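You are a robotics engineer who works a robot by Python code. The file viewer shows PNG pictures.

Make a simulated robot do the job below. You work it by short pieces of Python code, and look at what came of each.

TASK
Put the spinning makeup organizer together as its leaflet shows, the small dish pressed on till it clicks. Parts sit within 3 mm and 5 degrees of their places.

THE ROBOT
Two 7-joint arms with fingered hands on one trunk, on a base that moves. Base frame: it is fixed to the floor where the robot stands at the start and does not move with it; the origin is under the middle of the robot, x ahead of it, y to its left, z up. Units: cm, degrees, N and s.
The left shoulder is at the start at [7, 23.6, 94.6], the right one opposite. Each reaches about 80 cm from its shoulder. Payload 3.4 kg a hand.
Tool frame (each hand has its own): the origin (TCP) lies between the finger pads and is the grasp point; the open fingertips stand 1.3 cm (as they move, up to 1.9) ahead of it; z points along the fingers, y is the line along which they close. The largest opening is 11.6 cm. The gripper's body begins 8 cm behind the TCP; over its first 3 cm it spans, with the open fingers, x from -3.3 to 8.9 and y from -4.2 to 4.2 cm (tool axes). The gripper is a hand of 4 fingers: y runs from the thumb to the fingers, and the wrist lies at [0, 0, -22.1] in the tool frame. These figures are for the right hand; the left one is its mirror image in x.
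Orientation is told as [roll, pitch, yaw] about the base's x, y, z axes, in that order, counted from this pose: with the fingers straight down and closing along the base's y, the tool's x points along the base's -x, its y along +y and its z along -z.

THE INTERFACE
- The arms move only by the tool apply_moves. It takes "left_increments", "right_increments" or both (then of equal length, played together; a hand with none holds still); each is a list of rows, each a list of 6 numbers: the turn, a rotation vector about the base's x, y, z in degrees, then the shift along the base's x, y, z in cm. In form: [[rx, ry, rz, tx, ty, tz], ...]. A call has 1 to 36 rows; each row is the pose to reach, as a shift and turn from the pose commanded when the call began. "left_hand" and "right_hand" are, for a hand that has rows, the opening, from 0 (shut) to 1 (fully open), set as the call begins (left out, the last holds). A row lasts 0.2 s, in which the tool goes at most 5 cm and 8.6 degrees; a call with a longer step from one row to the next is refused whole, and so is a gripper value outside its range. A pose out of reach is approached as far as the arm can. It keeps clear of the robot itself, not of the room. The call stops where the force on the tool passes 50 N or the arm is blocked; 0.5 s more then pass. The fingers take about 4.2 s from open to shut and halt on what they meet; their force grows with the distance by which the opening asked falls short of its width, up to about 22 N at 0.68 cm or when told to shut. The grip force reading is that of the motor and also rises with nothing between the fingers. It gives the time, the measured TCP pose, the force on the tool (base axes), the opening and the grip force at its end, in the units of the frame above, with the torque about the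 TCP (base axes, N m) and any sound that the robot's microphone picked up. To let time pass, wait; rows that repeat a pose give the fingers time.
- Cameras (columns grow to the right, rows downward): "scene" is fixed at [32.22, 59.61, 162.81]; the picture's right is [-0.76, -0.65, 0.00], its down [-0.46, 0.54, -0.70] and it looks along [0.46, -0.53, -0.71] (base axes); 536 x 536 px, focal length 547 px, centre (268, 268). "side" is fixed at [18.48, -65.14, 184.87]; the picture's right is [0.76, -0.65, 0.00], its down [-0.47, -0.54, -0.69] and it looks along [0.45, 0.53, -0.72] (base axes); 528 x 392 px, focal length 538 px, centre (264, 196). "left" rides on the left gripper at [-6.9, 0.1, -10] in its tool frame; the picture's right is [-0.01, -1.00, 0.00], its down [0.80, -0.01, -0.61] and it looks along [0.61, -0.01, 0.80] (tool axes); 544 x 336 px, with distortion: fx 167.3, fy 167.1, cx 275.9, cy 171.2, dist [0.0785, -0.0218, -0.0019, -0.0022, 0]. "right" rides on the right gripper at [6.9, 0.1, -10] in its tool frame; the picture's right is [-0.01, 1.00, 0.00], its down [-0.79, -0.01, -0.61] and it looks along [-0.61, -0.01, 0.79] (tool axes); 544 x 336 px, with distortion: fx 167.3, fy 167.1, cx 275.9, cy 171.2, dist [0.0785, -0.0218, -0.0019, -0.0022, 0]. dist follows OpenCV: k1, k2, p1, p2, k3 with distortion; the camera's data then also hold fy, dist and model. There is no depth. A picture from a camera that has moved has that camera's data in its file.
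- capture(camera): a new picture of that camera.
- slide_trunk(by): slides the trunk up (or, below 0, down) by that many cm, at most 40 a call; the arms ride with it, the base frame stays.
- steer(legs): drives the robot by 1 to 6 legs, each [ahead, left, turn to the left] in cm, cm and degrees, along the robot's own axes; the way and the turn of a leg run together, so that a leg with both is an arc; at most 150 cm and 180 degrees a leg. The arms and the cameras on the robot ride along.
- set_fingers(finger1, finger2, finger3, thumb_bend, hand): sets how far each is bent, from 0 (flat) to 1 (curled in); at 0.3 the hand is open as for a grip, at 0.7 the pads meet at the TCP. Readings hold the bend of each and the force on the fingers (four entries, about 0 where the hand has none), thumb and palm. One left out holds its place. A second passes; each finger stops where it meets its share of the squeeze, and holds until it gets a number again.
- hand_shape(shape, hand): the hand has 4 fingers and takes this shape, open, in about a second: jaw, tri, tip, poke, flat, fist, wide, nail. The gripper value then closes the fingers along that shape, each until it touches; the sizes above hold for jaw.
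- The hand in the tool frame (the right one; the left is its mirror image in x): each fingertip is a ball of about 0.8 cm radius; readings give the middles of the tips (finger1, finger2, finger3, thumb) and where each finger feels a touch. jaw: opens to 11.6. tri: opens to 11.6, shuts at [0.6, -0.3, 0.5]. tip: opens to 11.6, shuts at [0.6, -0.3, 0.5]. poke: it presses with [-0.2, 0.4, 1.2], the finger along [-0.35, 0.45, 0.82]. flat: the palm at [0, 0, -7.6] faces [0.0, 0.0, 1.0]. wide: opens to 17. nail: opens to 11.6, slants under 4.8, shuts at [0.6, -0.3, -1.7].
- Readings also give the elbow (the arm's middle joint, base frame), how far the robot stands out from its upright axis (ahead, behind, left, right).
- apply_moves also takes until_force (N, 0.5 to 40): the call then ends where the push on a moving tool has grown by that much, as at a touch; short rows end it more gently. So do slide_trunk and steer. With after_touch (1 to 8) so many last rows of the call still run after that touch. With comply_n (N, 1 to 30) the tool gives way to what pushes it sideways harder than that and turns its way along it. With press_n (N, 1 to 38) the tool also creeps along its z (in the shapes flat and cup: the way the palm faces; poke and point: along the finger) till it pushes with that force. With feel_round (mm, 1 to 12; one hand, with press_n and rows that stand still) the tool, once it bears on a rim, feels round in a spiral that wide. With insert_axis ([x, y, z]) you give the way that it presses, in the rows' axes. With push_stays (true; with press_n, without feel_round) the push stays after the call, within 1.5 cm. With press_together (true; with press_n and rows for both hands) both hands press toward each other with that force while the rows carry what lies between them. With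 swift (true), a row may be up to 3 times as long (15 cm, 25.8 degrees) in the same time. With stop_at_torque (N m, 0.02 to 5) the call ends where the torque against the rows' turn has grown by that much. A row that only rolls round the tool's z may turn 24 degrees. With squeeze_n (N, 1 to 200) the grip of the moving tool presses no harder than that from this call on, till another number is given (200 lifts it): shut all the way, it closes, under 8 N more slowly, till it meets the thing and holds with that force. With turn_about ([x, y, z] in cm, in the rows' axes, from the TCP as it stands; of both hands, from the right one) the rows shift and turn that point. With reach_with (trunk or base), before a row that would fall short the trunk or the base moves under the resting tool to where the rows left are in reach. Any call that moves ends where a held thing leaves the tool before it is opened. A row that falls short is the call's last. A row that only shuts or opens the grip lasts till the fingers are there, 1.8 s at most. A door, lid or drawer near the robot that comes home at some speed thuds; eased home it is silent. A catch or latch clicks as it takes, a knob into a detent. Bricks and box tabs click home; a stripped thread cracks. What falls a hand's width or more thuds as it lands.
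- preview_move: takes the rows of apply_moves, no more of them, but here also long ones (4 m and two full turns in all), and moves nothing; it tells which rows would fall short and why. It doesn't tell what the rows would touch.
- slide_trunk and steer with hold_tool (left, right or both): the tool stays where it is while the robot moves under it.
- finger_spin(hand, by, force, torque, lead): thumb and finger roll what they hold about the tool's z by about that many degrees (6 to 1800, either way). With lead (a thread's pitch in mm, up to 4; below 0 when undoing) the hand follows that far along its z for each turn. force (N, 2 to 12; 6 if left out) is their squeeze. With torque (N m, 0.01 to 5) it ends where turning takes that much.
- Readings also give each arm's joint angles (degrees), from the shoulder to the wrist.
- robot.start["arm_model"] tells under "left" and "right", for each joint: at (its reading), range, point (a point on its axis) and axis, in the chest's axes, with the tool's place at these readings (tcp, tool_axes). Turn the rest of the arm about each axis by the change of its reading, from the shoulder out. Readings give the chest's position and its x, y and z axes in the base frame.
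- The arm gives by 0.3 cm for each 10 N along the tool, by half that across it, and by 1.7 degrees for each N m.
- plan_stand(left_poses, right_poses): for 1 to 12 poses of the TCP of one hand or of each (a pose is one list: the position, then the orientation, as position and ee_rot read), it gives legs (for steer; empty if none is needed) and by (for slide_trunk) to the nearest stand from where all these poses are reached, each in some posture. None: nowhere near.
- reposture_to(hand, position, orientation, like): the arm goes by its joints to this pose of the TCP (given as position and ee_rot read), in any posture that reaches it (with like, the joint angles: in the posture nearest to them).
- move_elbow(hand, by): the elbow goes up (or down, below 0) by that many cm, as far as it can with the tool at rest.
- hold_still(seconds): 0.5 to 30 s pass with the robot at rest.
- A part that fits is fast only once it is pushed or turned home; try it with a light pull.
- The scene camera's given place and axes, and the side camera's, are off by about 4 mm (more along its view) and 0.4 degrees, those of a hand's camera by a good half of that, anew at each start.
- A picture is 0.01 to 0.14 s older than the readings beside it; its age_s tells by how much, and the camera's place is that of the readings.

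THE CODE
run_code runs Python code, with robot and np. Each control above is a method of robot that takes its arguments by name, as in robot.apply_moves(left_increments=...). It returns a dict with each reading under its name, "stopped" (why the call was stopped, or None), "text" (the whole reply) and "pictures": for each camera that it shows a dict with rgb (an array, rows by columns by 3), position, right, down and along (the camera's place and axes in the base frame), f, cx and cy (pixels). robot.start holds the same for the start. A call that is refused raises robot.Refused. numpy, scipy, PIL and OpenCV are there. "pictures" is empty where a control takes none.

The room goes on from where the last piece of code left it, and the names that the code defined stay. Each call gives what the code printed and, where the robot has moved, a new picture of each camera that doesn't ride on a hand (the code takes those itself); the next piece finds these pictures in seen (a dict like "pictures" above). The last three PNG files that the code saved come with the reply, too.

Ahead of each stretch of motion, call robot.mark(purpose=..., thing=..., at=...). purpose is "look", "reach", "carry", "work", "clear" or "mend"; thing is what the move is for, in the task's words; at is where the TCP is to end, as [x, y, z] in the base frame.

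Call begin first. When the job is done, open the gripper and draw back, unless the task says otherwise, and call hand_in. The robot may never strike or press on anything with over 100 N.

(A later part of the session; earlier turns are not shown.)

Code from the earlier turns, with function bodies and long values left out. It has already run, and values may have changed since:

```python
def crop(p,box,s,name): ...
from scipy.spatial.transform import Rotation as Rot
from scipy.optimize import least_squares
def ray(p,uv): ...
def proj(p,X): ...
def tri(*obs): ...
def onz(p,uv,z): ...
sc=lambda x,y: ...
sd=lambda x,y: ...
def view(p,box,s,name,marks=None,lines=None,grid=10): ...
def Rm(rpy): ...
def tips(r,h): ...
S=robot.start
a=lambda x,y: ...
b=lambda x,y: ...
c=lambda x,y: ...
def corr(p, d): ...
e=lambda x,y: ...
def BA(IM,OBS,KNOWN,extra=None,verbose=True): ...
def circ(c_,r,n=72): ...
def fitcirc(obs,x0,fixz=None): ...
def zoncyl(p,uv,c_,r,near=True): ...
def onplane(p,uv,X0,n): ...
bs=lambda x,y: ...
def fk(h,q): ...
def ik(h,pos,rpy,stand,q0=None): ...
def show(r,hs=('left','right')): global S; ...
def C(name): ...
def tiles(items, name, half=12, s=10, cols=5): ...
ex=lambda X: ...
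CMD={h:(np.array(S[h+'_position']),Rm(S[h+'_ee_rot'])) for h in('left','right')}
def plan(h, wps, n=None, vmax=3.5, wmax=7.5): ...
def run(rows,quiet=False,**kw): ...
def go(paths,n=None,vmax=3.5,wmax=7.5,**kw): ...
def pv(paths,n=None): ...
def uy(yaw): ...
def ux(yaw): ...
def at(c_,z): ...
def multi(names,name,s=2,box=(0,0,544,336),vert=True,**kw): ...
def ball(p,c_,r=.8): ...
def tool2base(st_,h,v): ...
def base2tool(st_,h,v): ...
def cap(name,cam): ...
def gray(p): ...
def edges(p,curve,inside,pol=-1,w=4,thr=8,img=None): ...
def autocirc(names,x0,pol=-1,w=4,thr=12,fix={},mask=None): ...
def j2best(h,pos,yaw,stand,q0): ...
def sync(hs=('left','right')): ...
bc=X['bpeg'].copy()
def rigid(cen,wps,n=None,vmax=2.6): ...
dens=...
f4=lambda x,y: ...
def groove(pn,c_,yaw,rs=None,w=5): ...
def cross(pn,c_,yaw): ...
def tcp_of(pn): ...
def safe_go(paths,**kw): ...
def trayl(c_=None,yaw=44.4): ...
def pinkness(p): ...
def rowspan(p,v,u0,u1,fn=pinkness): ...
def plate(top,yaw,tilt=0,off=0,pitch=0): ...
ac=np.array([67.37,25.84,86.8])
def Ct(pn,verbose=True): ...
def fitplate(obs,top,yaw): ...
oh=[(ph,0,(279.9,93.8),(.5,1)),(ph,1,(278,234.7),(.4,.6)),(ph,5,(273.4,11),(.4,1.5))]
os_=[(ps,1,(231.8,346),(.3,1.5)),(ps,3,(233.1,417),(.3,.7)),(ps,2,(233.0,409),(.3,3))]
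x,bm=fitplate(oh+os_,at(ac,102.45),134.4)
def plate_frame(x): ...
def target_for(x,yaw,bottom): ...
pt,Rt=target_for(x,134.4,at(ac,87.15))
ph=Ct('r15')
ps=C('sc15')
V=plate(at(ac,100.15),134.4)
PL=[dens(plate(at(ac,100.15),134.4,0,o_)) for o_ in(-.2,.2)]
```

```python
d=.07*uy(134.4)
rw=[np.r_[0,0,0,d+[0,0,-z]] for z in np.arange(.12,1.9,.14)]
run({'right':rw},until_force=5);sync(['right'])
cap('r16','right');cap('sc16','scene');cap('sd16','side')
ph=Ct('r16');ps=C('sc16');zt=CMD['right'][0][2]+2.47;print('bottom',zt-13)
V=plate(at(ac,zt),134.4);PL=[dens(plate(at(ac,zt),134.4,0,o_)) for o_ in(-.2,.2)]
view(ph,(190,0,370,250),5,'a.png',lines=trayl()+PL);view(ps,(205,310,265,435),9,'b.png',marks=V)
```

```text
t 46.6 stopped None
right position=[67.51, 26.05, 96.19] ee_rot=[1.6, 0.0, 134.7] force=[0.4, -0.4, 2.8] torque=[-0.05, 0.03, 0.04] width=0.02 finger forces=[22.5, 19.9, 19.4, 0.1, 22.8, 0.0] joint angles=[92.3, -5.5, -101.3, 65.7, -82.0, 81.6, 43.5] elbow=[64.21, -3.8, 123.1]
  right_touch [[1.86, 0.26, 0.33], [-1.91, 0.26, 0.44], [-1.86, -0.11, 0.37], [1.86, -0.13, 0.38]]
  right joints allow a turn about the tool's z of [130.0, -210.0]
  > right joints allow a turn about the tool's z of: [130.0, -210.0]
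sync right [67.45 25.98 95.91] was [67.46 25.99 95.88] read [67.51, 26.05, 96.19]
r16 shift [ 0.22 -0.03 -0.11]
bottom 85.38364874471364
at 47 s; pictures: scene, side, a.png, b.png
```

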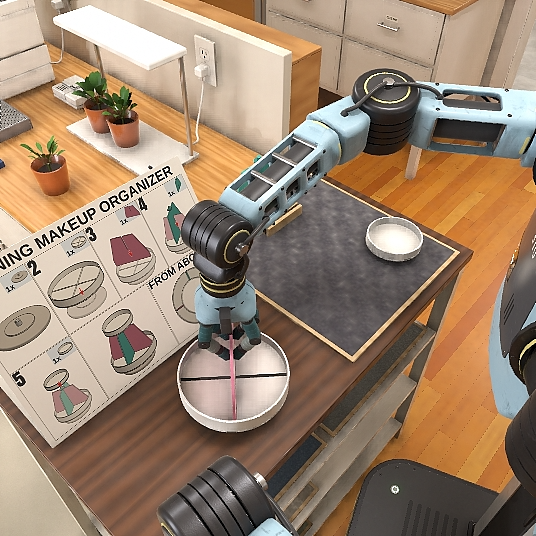

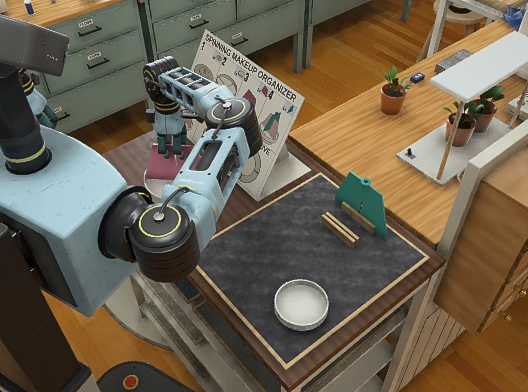

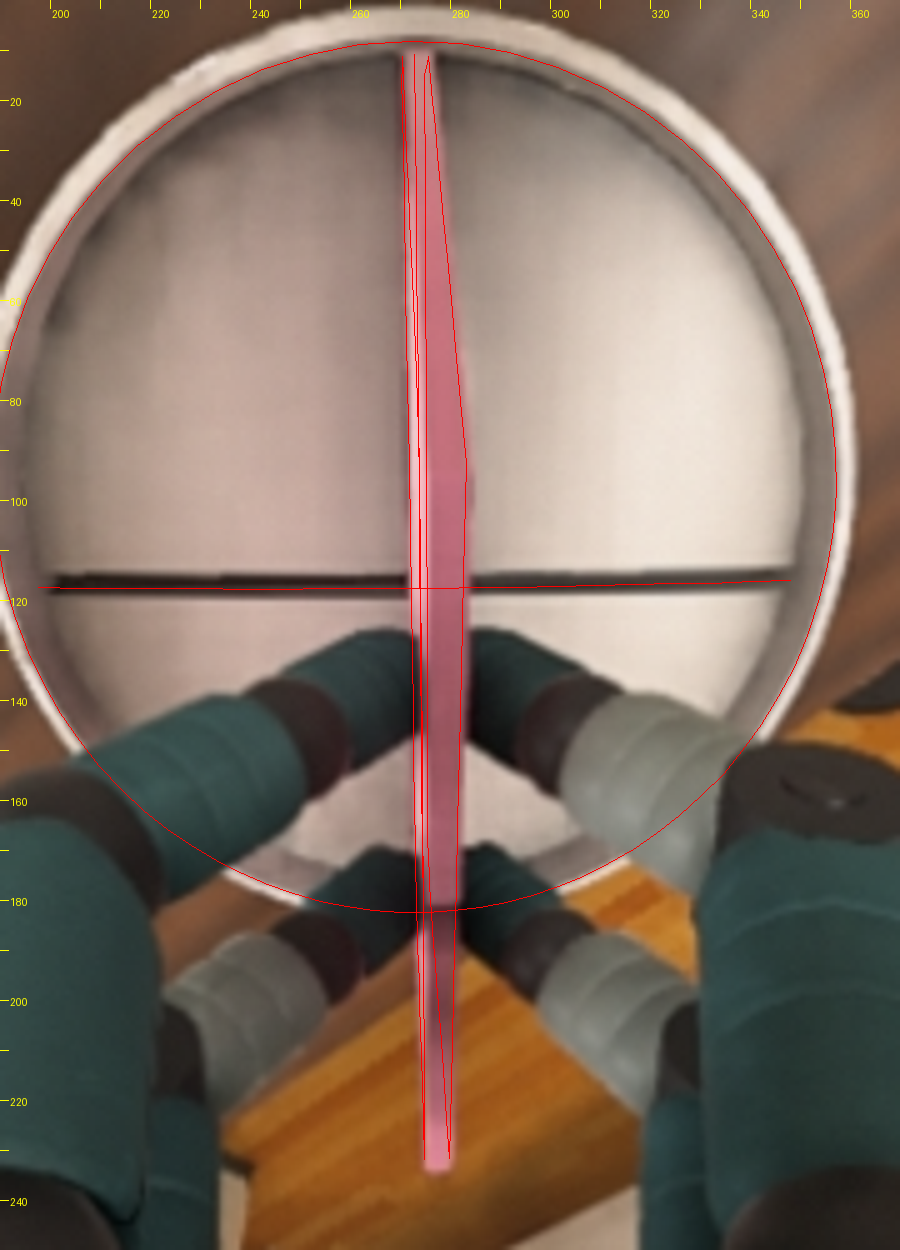

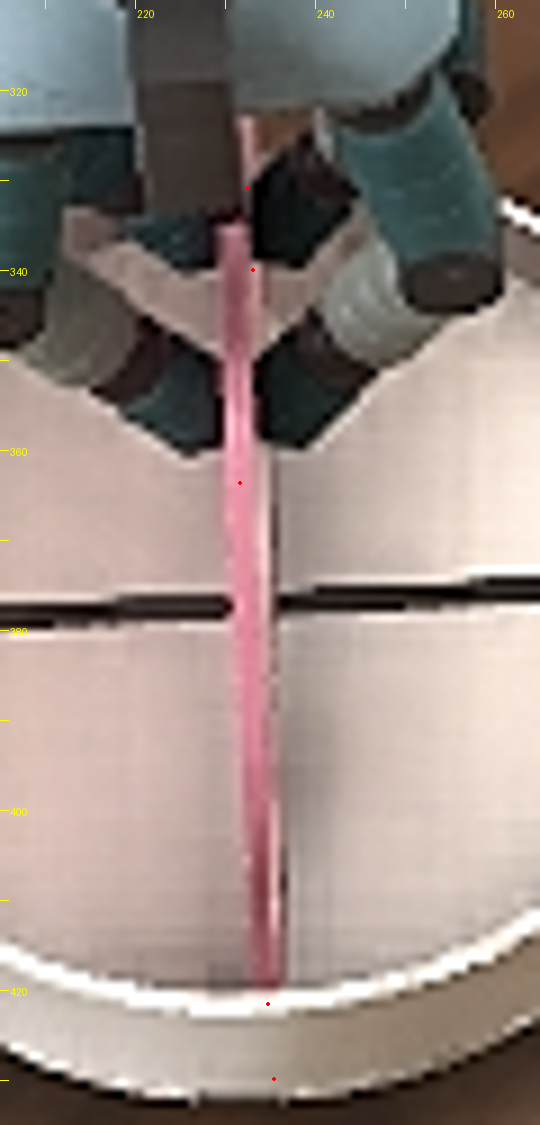

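```python
robot.mark(purpose='work',thing='pink divider',at=[67.5,26.0,96.0])
run({'right':[[0,0,0,0,0,-.12],[0,0,0,0,0,-.25]]})
cap('r17','right');ph=Ct('r17');print(ph['position'],Ct('r16')['position'],Ct('r15')['position'])
```

```text
t 47.2 stopped None
right position=[67.55, 26.09, 96.17] ee_rot=[1.6, 0.0, 134.7] force=[1.8, -1.2, 6.7] torque=[-0.06, 0.02, -0.02] width=0.02 finger forces=[23.3, 20.4, 19.8, 0.0, 23.5, 0.1] joint angles=[92.2, -5.7, -101.3, 65.1, -82.0, 81.6, 43.3] elbow=[64.17, -3.46, 122.98]
  right_touch [[1.94, 0.32, 0.41], [-1.86, 0.33, 0.38], [-1.93, -0.05, 0.44], [1.9, -0.09, 0.34]]
  right joints allow a turn about the tool's z of [130.0, -210.0]
  > right joints allow a turn about the tool's z of: [130.0, -210.0]
r17 shift [ 0.23 -0.03 -0.11]
r16 shift [ 0.22 -0.03 -0.11]
r15 shift [ 0.12  0.13 -0.07]
[ 72.52  21.17 106.23] [ 72.48  21.12 106.24] [ 72.49  21.2  107.86]
at 47 s; pictures: scene, side
```

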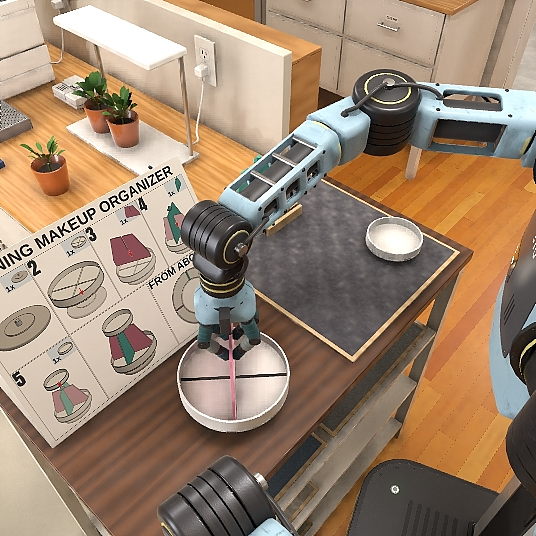

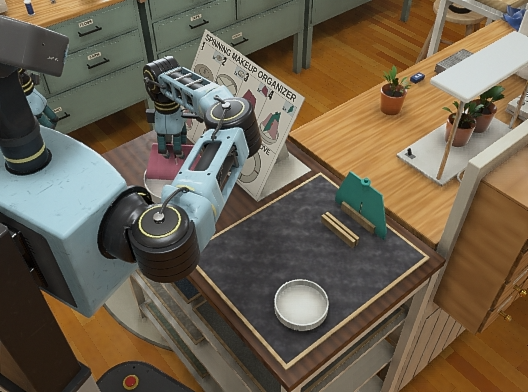

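```python
robot.mark(purpose='clear',thing='pink divider',at=[67.5,26.0,101.5])
run({'right':[[0,0,0,0,0,z] for z in(.3,.4,.45,.8,1.9,3.7,6)]},right_hand=.22)
cap('r18','right');cap('sc18','scene')
robot.mark(purpose='reach',thing='green divider',at=[95.2,-12.2,93.3])
p0=CMD['right'][0].copy()
safe_go({'right':[(p0+[1.5,-3,2.5],[0,0,130]),([79,5,105],[0,0,108]),([95.2,-12.19,99.5],[0,0,88])]})
cap('r19','right');cap('sc19','scene');cap('sd19','side')
gk=np.array([95.1,-12.25,95.85])
view(C('r19'),(170,0,400,280),4,'a.png',lines=[dens(plate(gk,87.7))]);print(tcp_of('r19'))
PL=[dens(plate(at(ac,98.55),134.4))]+trayl()
view(C('sc19'),(160,290,310,440),6,'b.png',lines=PL);view(C('sd19'),(120,110,250,230),7,'c.png',lines=PL)
```

```text
t 49.1 stopped None
right position=[67.29, 26.01, 101.71] ee_rot=[1.6, 0.0, 134.7] force=[-0.6, 0.0, -0.1] torque=[-0.02, 0.0, 0.03] width=2.54 finger forces=[0.0, 0.0, 0.0, 0.0, 0.0, 0.1] joint angles=[97.5, -4.6, -97.3, 66.9, -78.9, 86.7, 43.9] elbow=[64.17, -4.26, 125.95]
  right joints allow a turn about the tool's z of [130.0, -210.0]
  > right joints allow a turn about the tool's z of: [130.0, -210.0]
t 52.9 stopped None
right position=[95.11, -12.19, 99.56] ee_rot=[0.4, -0.1, 88.2] force=[0.4, 0.5, 0.4] torque=[0.01, 0.01, 0.0] width=2.54 finger forces=[0.0, 0.1, 0.0, 0.0, 0.0, 0.0] joint angles=[94.5, 38.0, -102.5, 48.0, -80.6, 85.2, 29.2] elbow=[66.7, -23.74, 123.71]
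  right joints allow a turn about the tool's z of [140.0, -200.0]
  > right joints allow a turn about the tool's z of: [140.0, -200.0]
(array([ 95.09, -12.35,  99.47]), array([ 0.27,  0.09, 88.2 ]))
at 53 s; pictures: scene, side, a.png, b.png, c.png
```

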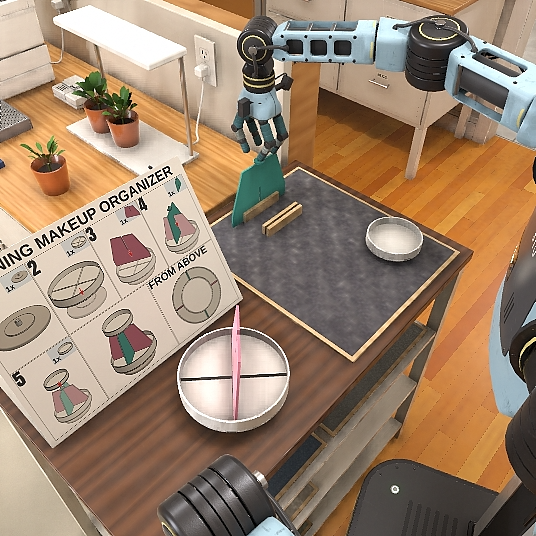

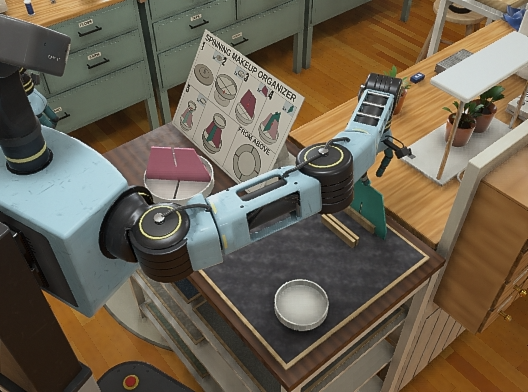

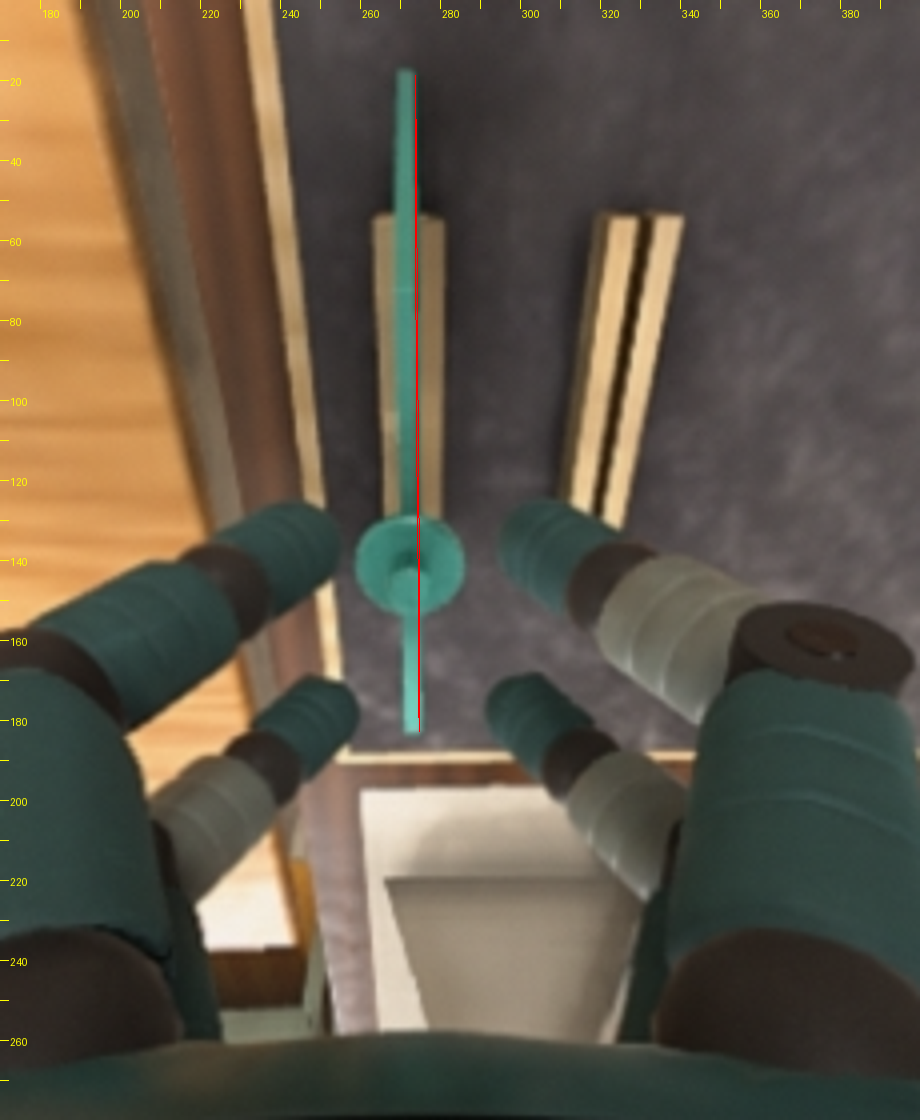

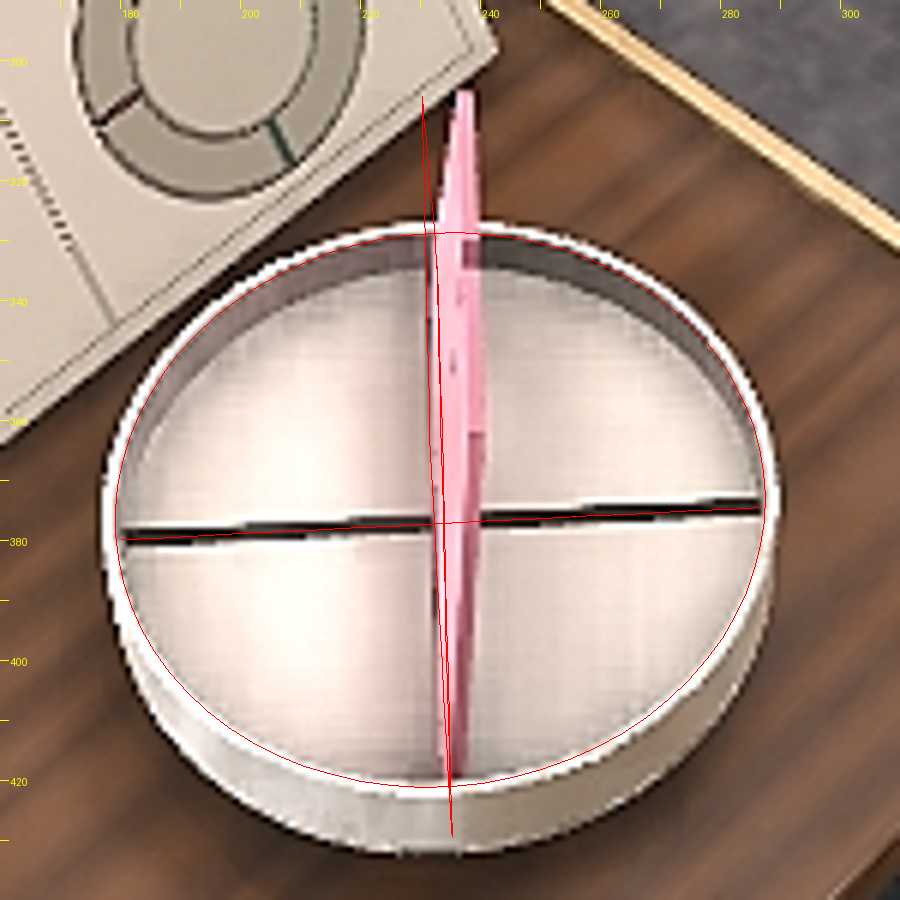

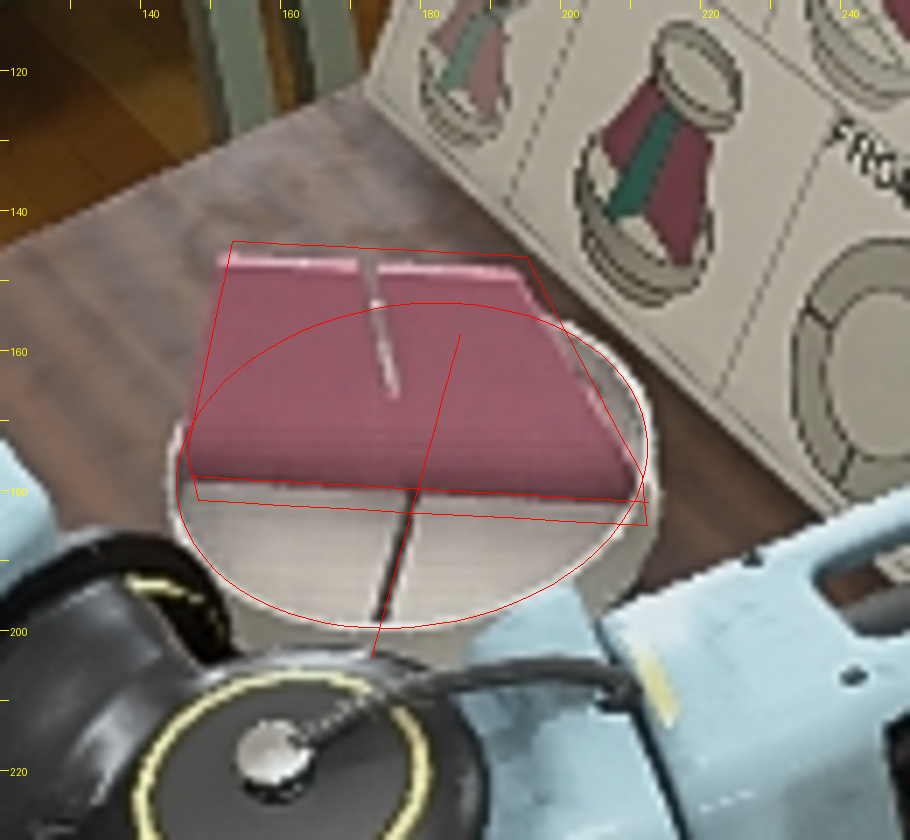

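```python
p=C('r19')
A_=onz(p,f4(406,290),95.85);B_=onz(p,f4(412,733),95.85);gm=(A_+B_)/2;print(A_,B_,gm,np.linalg.norm(A_-B_),np.degrees(np.arctan2(*(B_-A_)[[1,0]])))
print('collar',onz(p,f4(356,565),96.1),onz(p,f4(465,565),96.1),onz(p,f4(410,515),96.1),onz(p,f4(410,614),96.1),'peg',onz(p,f4(390,588),97.2),onz(p,f4(432,588),97.2))
print(tri((C('sc19'),(160+465/6,290+91/6)),(C('sd19'),(120+516/7,110+273/7))),tri((C('sc19'),(160+477/6,290+432/6)),(C('sd19'),(120+219/7,110+259/7))))
robot.mark(purpose='reach',thing='green divider',at=[95.3,-12.2,93.3])
safe_go({'right':[([95.38,-12.19,97],[0,0,87.8]),([95.38,-12.19,93.3],[0,0,87.8])]},vmax=2)
cap('r20','right');print(tcp_of('r20'))
view(C('r20'),(170,0,400,280),4,'a.png',lines=[dens(plate(gm,87.7))])
```

```text
[ 95.06 -17.45  95.85] [95.51 -7.01 95.85] [ 95.28 -12.23  95.85] 10.448126982665256 87.5316979561684
collar [ 96.49 -12.31  96.1 ] [ 94.04 -12.21  96.1 ] [ 95.21 -13.43  96.1 ] [ 95.35 -10.98  96.1 ] peg [ 95.69 -12.31  97.2 ] [ 94.8  -12.27  97.2 ]
(array([70.13, 21.42, 98.78]), [0.03, 0.03]) (array([62.81, 28.85, 98.78]), [0.07, 0.07])
t 54.5 stopped None
right position=[95.27, -12.19, 93.27] ee_rot=[0.1, -0.1, 88.2] force=[0.7, 0.4, -0.9] torque=[0.04, 0.05, 0.01] width=2.54 finger forces=[0.0, 0.1, 0.0, 0.1, 0.0, 0.0] joint angles=[87.7, 35.9, -102.7, 44.6, -81.1, 78.8, 27.9] elbow=[67.21, -22.9, 120.86]
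  right joints allow a turn about the tool's z of [140.0, -200.0]
  > right joints allow a turn about the tool's z of: [140.0, -200.0]
(array([ 95.1 , -12.24,  93.17]), array([ 0.24,  0.12, 88.21]))
at 55 s; pictures: scene, side, a.png
```

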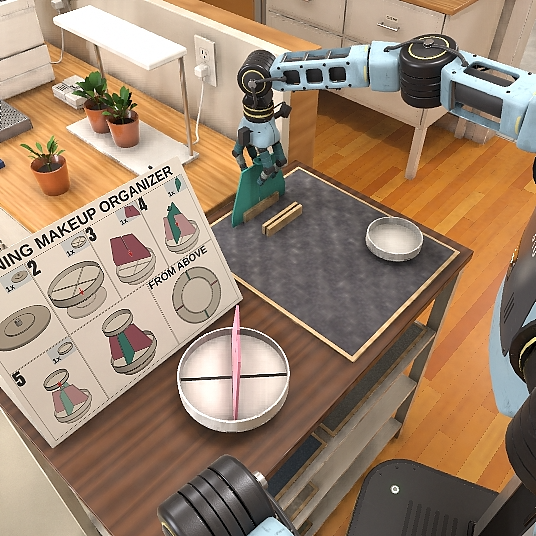

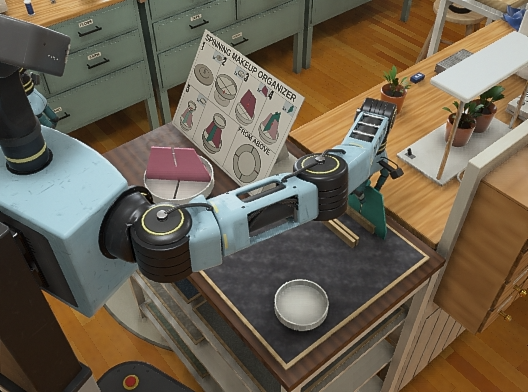

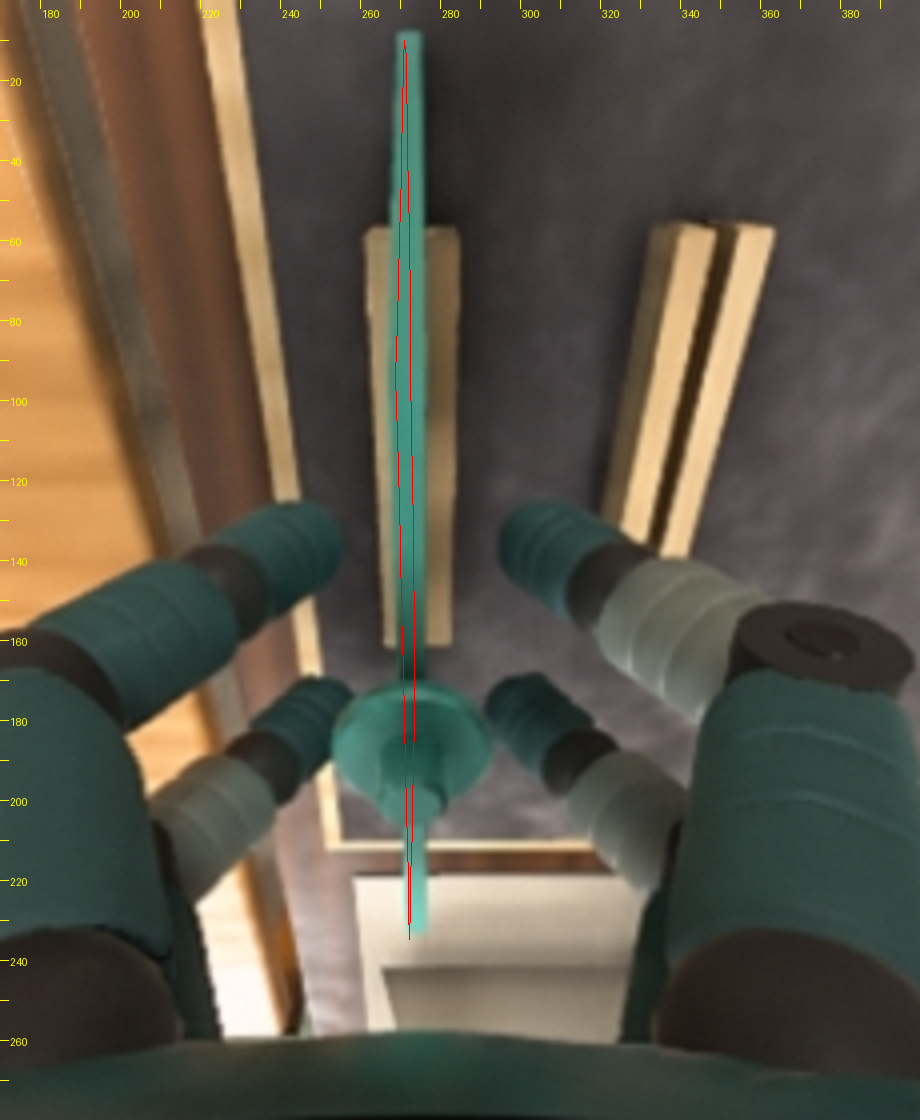

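```python
run({'right':[[0,0,0,.2,0,0]]*6},right_hand=0)
print(S['right_fingertips'],S['right_finger_force'])
assert min(S['right_finger forces'][:3])>5
cap('r21','right')
ptop=np.array([66.47,25.135,98.7])
p0=CMD['right'][0].copy()
robot.mark(purpose='carry',thing='green divider',at=[67.4,25.9,96.2])
safe_go({'right':[(p0+[0,0,3.5],[0,0,87.8]),(p0+[-5,2,10],[0,0,83]),([75,8,110],[0,0,62]),([69,19,111.5],[0,0,48]),(at(ptop,110.2),[0,0,44.4])]},vmax=3)
cap('r22','right');cap('sc22','scene');cap('sd22','side');print(tcp_of('r22'))
ph=Ct('r22');ps=C('sc22')
PL=[dens(plate(at(ptop,112.75),44.4))]
view(ph,(190,0,370,250),5,'a.png',lines=trayl())
view(ps,(160,250,310,440),6,'b.png',lines=PL);view(C('sd22'),(120,80,250,220),7,'c.png',lines=PL)
```

```text
t 56.3 stopped None
right position=[95.59, -12.23, 93.32] ee_rot=[0.2, -0.1, 88.3] force=[-0.6, 0.3, 0.6] torque=[0.02, 0.02, 0.04] width=0.01 finger forces=[22.2, 19.8, 18.1, 0.0, 23.5, 0.0] joint angles=[87.5, 35.2, -102.6, 43.1, -80.9, 79.0, 27.2] elbow=[67.08, -22.58, 120.9]
  left_mean force [0.13, -0.03, -0.27]
  right_mean force [-0.02, 0.15, -0.03]
  right_touch [[1.93, 0.18, 0.56], [-1.89, 0.05, 0.51], [-1.85, -0.26, 0.35], [1.86, -0.22, 0.44]]
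  right joints allow a turn about the tool's z of [140.0, -200.0]
  > right joints allow a turn about the tool's z of: [140.0, -200.0]
[[1.9, 0.63, 0.52], [-1.95, 0.67, 0.41], [-1.91, -0.75, 0.38], [1.9, -0.8, 0.41]] 21.9
t 61.4 stopped None
right position=[66.62, 25.11, 110.36] ee_rot=[0.0, 0.0, 45.0] force=[-0.5, 0.7, -0.9] torque=[-0.03, 0.01, -0.02] width=0.01 finger forces=[21.8, 20.4, 20.3, 0.0, 21.6, 0.1] joint angles=[110.4, -2.4, -97.1, 70.1, -68.2, 89.7, 134.3] elbow=[63.32, -5.45, 131.74]
  right_touch [[1.86, 0.18, 0.44], [-1.9, 0.14, 0.42], [-1.88, -0.26, 0.46], [1.86, -0.24, 0.35]]
  right joints allow a turn about the tool's z of [40.0, -300.0]
  > right joints allow a turn about the tool's z of: [40.0, -300.0]
(array([ 66.32,  25.13, 110.34]), array([ 0.02,  0.29, 45.1 ]))
r22 shift [ 0.08 -0.14 -0.38]
at 61 s; pictures: scene, side, a.png, b.png, c.png
```

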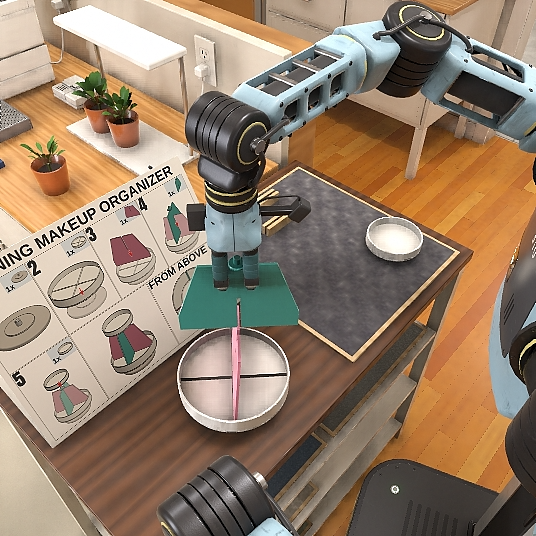

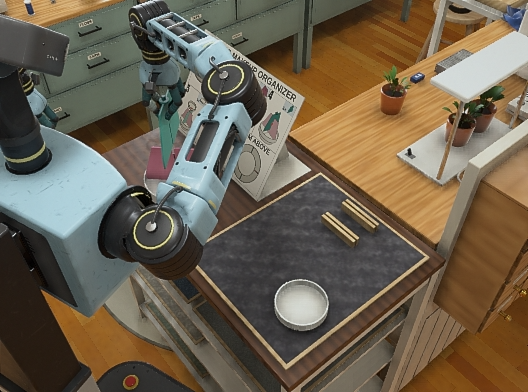

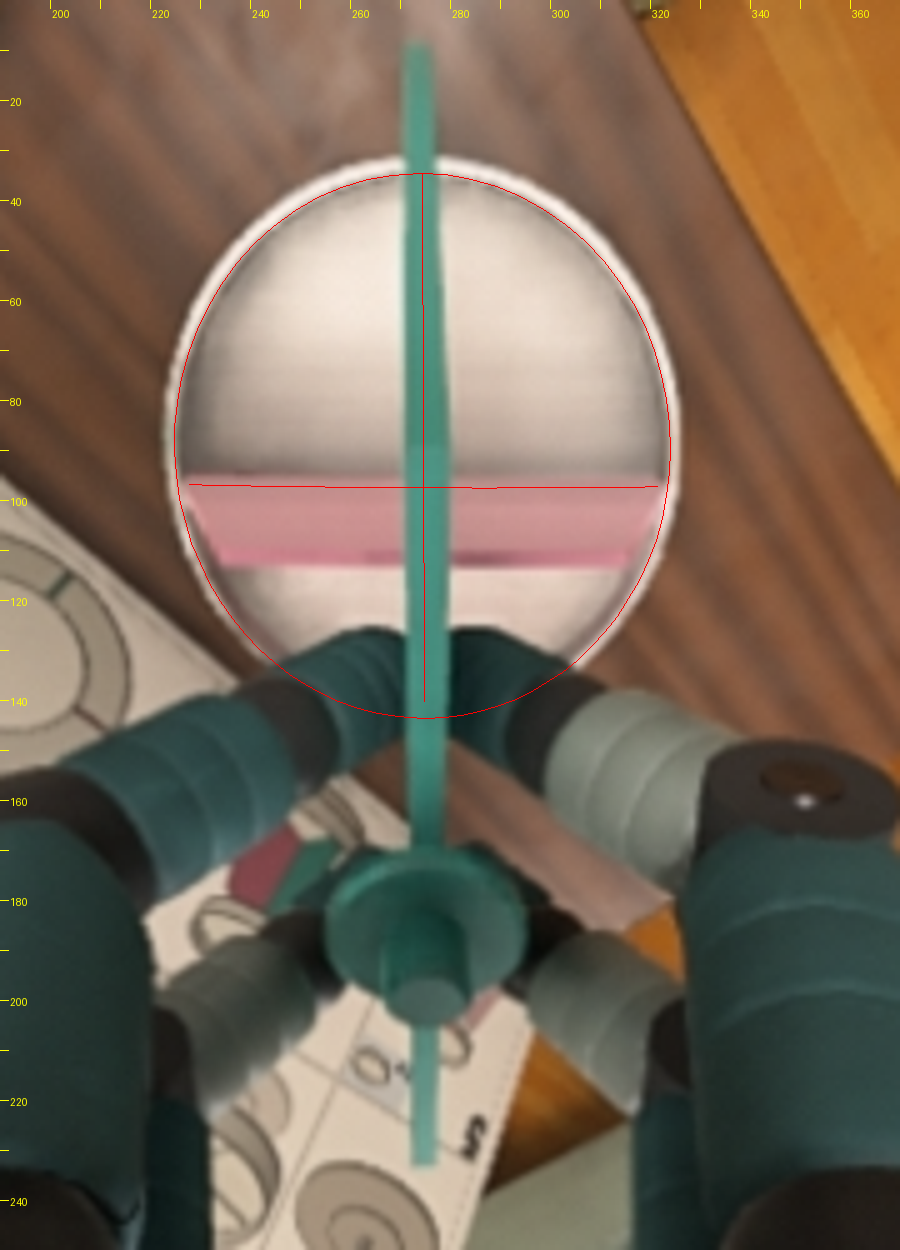

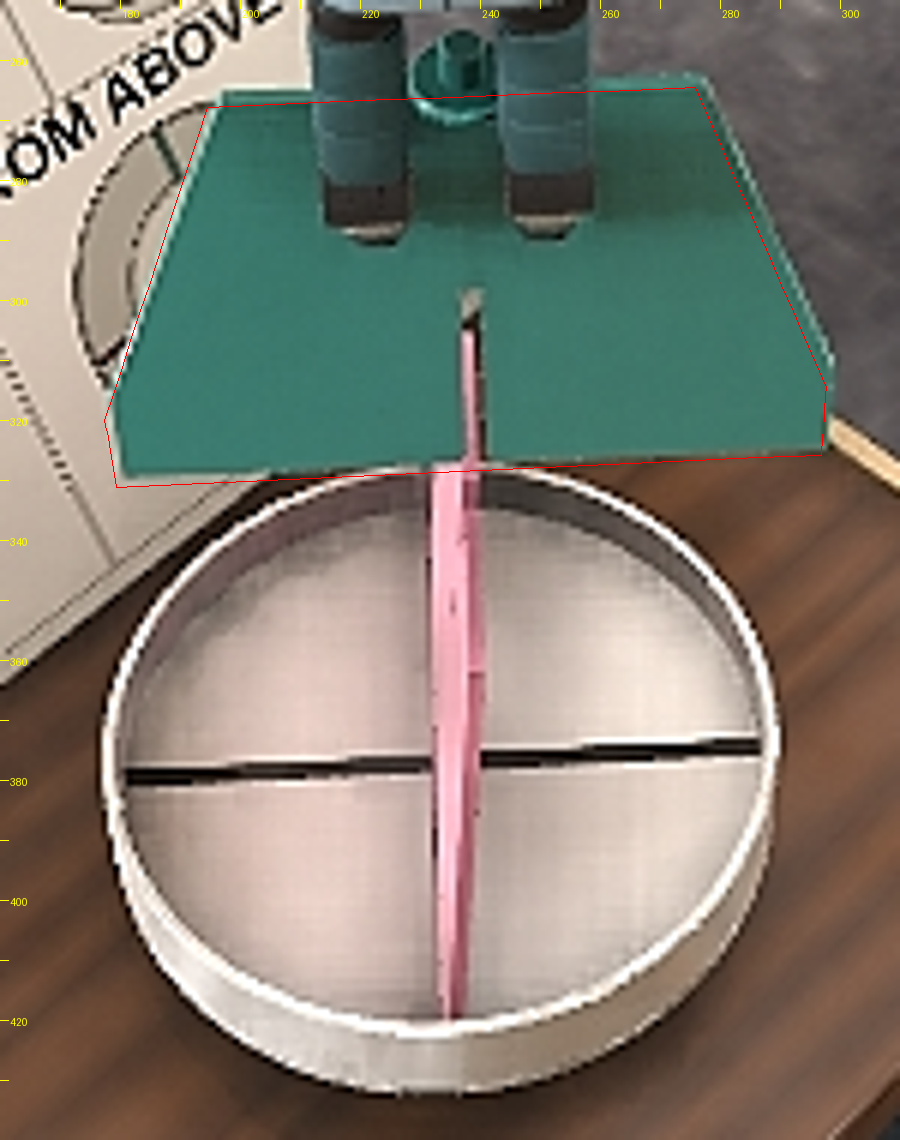

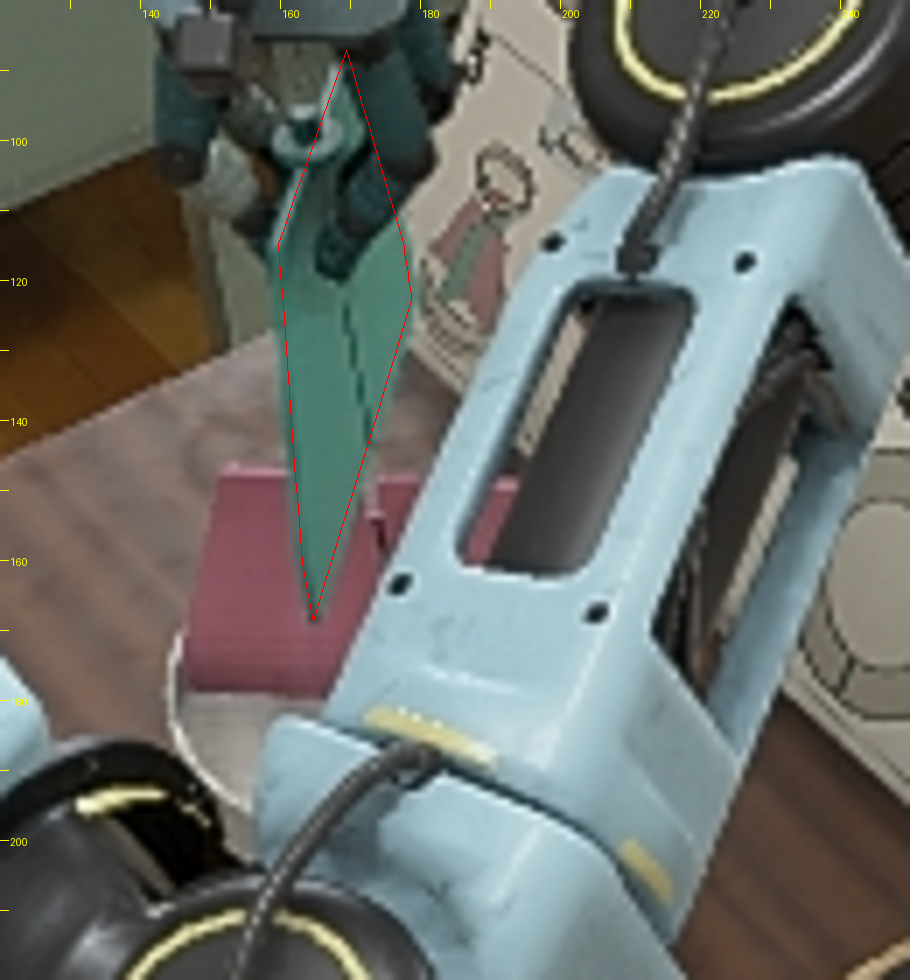

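```python
def Ct2(pn):
    x=autocirc([pn],[ac[0],ac[1],88.45,9.0],fix={2:88.45})[0];p=C(pn);d=ac+[0,0,1.58]-x[:3];p['position']=p['position']+d;print(pn,'shift',d,'r',x[3]);return p
def plate(top,yaw,tilt=0,off=0,pitch=0):
    u=ux(yaw);n_=uy(yaw);dn=np.array([0,0,-1.])*np.cos(np.radians(tilt))+n_*np.sin(np.radians(tilt))
    cp,sp=np.cos(np.radians(pitch)),np.sin(np.radians(pitch));u,dn=cp*u-sp*dn,cp*dn+sp*u
    return np.array([top+a_*u+b_*dn+off*n_ for a_,b_ in[(-5.15,0),(5.15,0),(8.48,10.2),(8.48,13.1),(-8.48,13.1),(-8.48,10.2),(-5.15,0)]])
ph=Ct2('r22');pd_=C('sd22');s6=lambda x,y:(160+x/6,250+y/6);s7=lambda x,y:(120+x/7,80+y/7)
oh=[(ph,0,(275.4,89),(.5,1.5)),(ph,1,(274.8,233),(.4,.8)),(ph,5,(273.6,8.2),(.4,1.5))]
os_=[(ps,0,s6(703,78),(.7,.7)),(ps,1,s6(221,97),(.7,.7)),(ps,5,s6(833,362),(.4,2)),(ps,2,s6(113,400),(.4,2)),(ps,4,s6(829,441),(.4,.6)),(ps,3,s6(124,471),(.4,.6)),(pd_,4,s7(314,622),(.5,1)),(pd_,0,s7(274,245),(.7,1.5))]
x,bm=fitplate(oh+os_,at(ac,112.9),44.4)
pa,pb=onz(ph,(190+221/5,112),98.7),onz(ph,(190+629/5,112),98.7);pm=(pa+pb)/2
for q in(pm,ptop): print('pink top along/lateral',(q-ac)@ux(44.4),(q-ac)@uy(44.4))
print('slot mouth',(onplane(ps,s6(476,459),bm+.2*uy(44.4),uy(44.4))-ac)@ux(44.4))
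cross('sc22',ac,44.4)
PL=[dens(plate(x[:3],x[3],x[4],o_,x[5])) for o_ in(-.2,.2)]
view(ps,(215,290,265,345),16,'b.png',marks=[bm,ptop,at(ptop,bm[2])])
```

```text
r22 shift [ 0.03 -0.2  -0.07] r 9.086584420636969
pose [ 66.25  24.91 112.96  44.1   -0.95   0.42] res [ 0.1  1.9 -0.3  1.8 -0.7  1.5  1.2  0.9  0.8  0.1  0.9  0.9  0.9 -0.  -0.4  1.8  1.5  0.8  0.9  0.4  0.3 -0.1  0.4  1.1]
bottom along/lateral -1.3593579045010489 -0.09632989892095707 z 99.86503631937849 top -1.4545049892069712 0.12161617894537134
pink top along/lateral -1.1770202458532653 0.087994635847818
pink top along/lateral -1.1362880667314486 0.1259937673209077
slot mouth -1.2716323170247212
sc22 centre [67.33 25.77 86.8 ] yaws 44.48 137.73 widths 0.53 0.12 n 52 5
at 61 s; pictures: b.png
```

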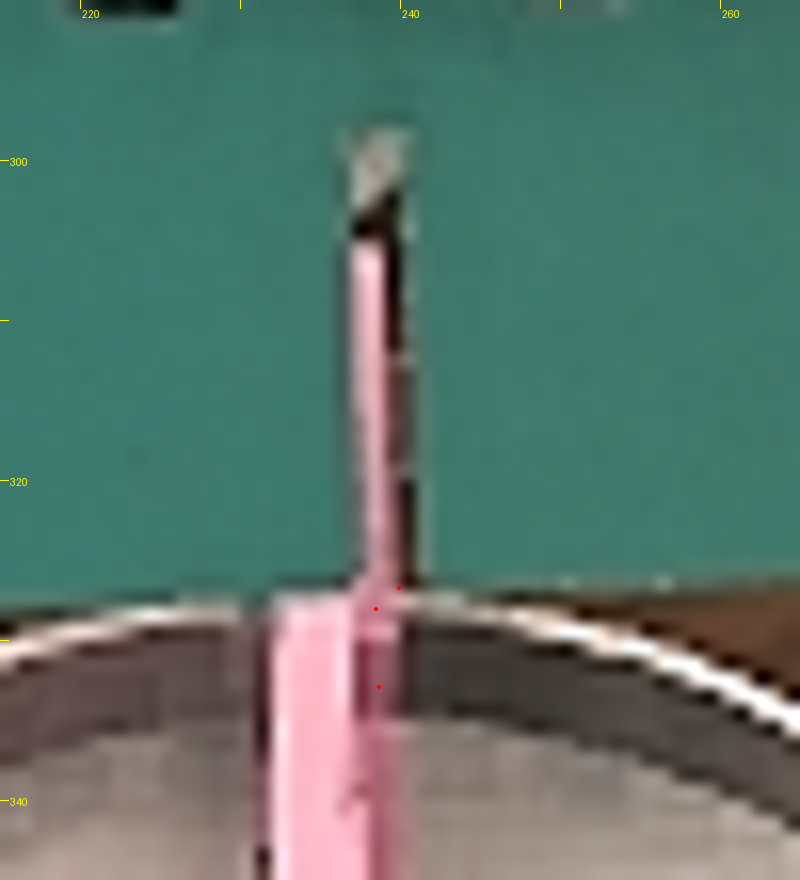

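```python
x[5]*=.6
U,Vv=ux(44.4),uy(44.4)
bm,F=plate_frame(x);da=(bm-ac)@U+1.28
pt,Rt=target_for(x,44.4,at(ac,99.0)+da*U)   # TCP for slot mouth over the centre at z 99
def G(al,la,z): return pt+al*U+la*Vv+[0,0,z-99]
robot.mark(purpose='carry',thing='green divider',at=G(0,0,85.6).round(1).tolist())
path=[G(-1.17,.09,99.3)]+[G(-1.15+(98.7-z)*.092,.09,z) for z in(98.9,98.6,98.3,98,97.6,97.1,96.6,96.1,95.6,95.1,94.6,94.1,93.6,93.1)]
rv=Rot.from_matrix(Rt@CMD['right'][1].T).as_rotvec(degrees=True);print(rv)
run({'right':[np.r_[rv,q-CMD['right'][0]] for q in path]},until_force=3)
cap('r23','right');cap('sc23','scene');cap('sd23','side');print(tcp_of('r23'))
ph=Ct2('r23');ps=C('sc23')
zb=CMD['right'][0][2]-pt[2]+99;print(zb)
PL=[dens(plate(at(ac,zb+13.1)-.63*U+.09*Vv,44.4))]
view(ph,(190,0,370,250),5,'a.png',lines=trayl()+PL)
view(ps,(160,270,310,440),6,'b.png',lines=PL);view(ps,(215,310,265,385),14,'c.png',marks=[at(ac,92.2)-.55*U])
```

```text
[0.5  0.84 0.29]
t 65.4 stopped None
right position=[66.98, 25.79, 103.34] ee_rot=[0.9, -0.1, 45.1] force=[0.0, 0.4, 0.0] torque=[0.09, -0.06, 0.0] width=0.01 finger forces=[21.1, 22.7, 22.7, 0.0, 21.0, 0.0] joint angles=[103.8, -2.6, -101.6, 71.5, -72.4, 82.2, 134.7] elbow=[64.19, -5.26, 128.44]
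  right_touch [[1.89, 0.24, 0.5], [-1.96, 0.08, 0.37], [-1.9, -0.29, 0.38], [1.94, -0.26, 0.55]]
  right joints allow a turn about the tool's z of [40.0, -300.0]
  > right joints allow a turn about the tool's z of: [40.0, -300.0]
(array([ 66.76,  25.74, 103.23]), array([ 0.97,  0.06, 45.1 ]))
r23 shift [ 0.08 -0.19 -0.07] r 9.008391030256396
93.1
at 65 s; pictures: scene, side, a.png, b.png, c.png
```

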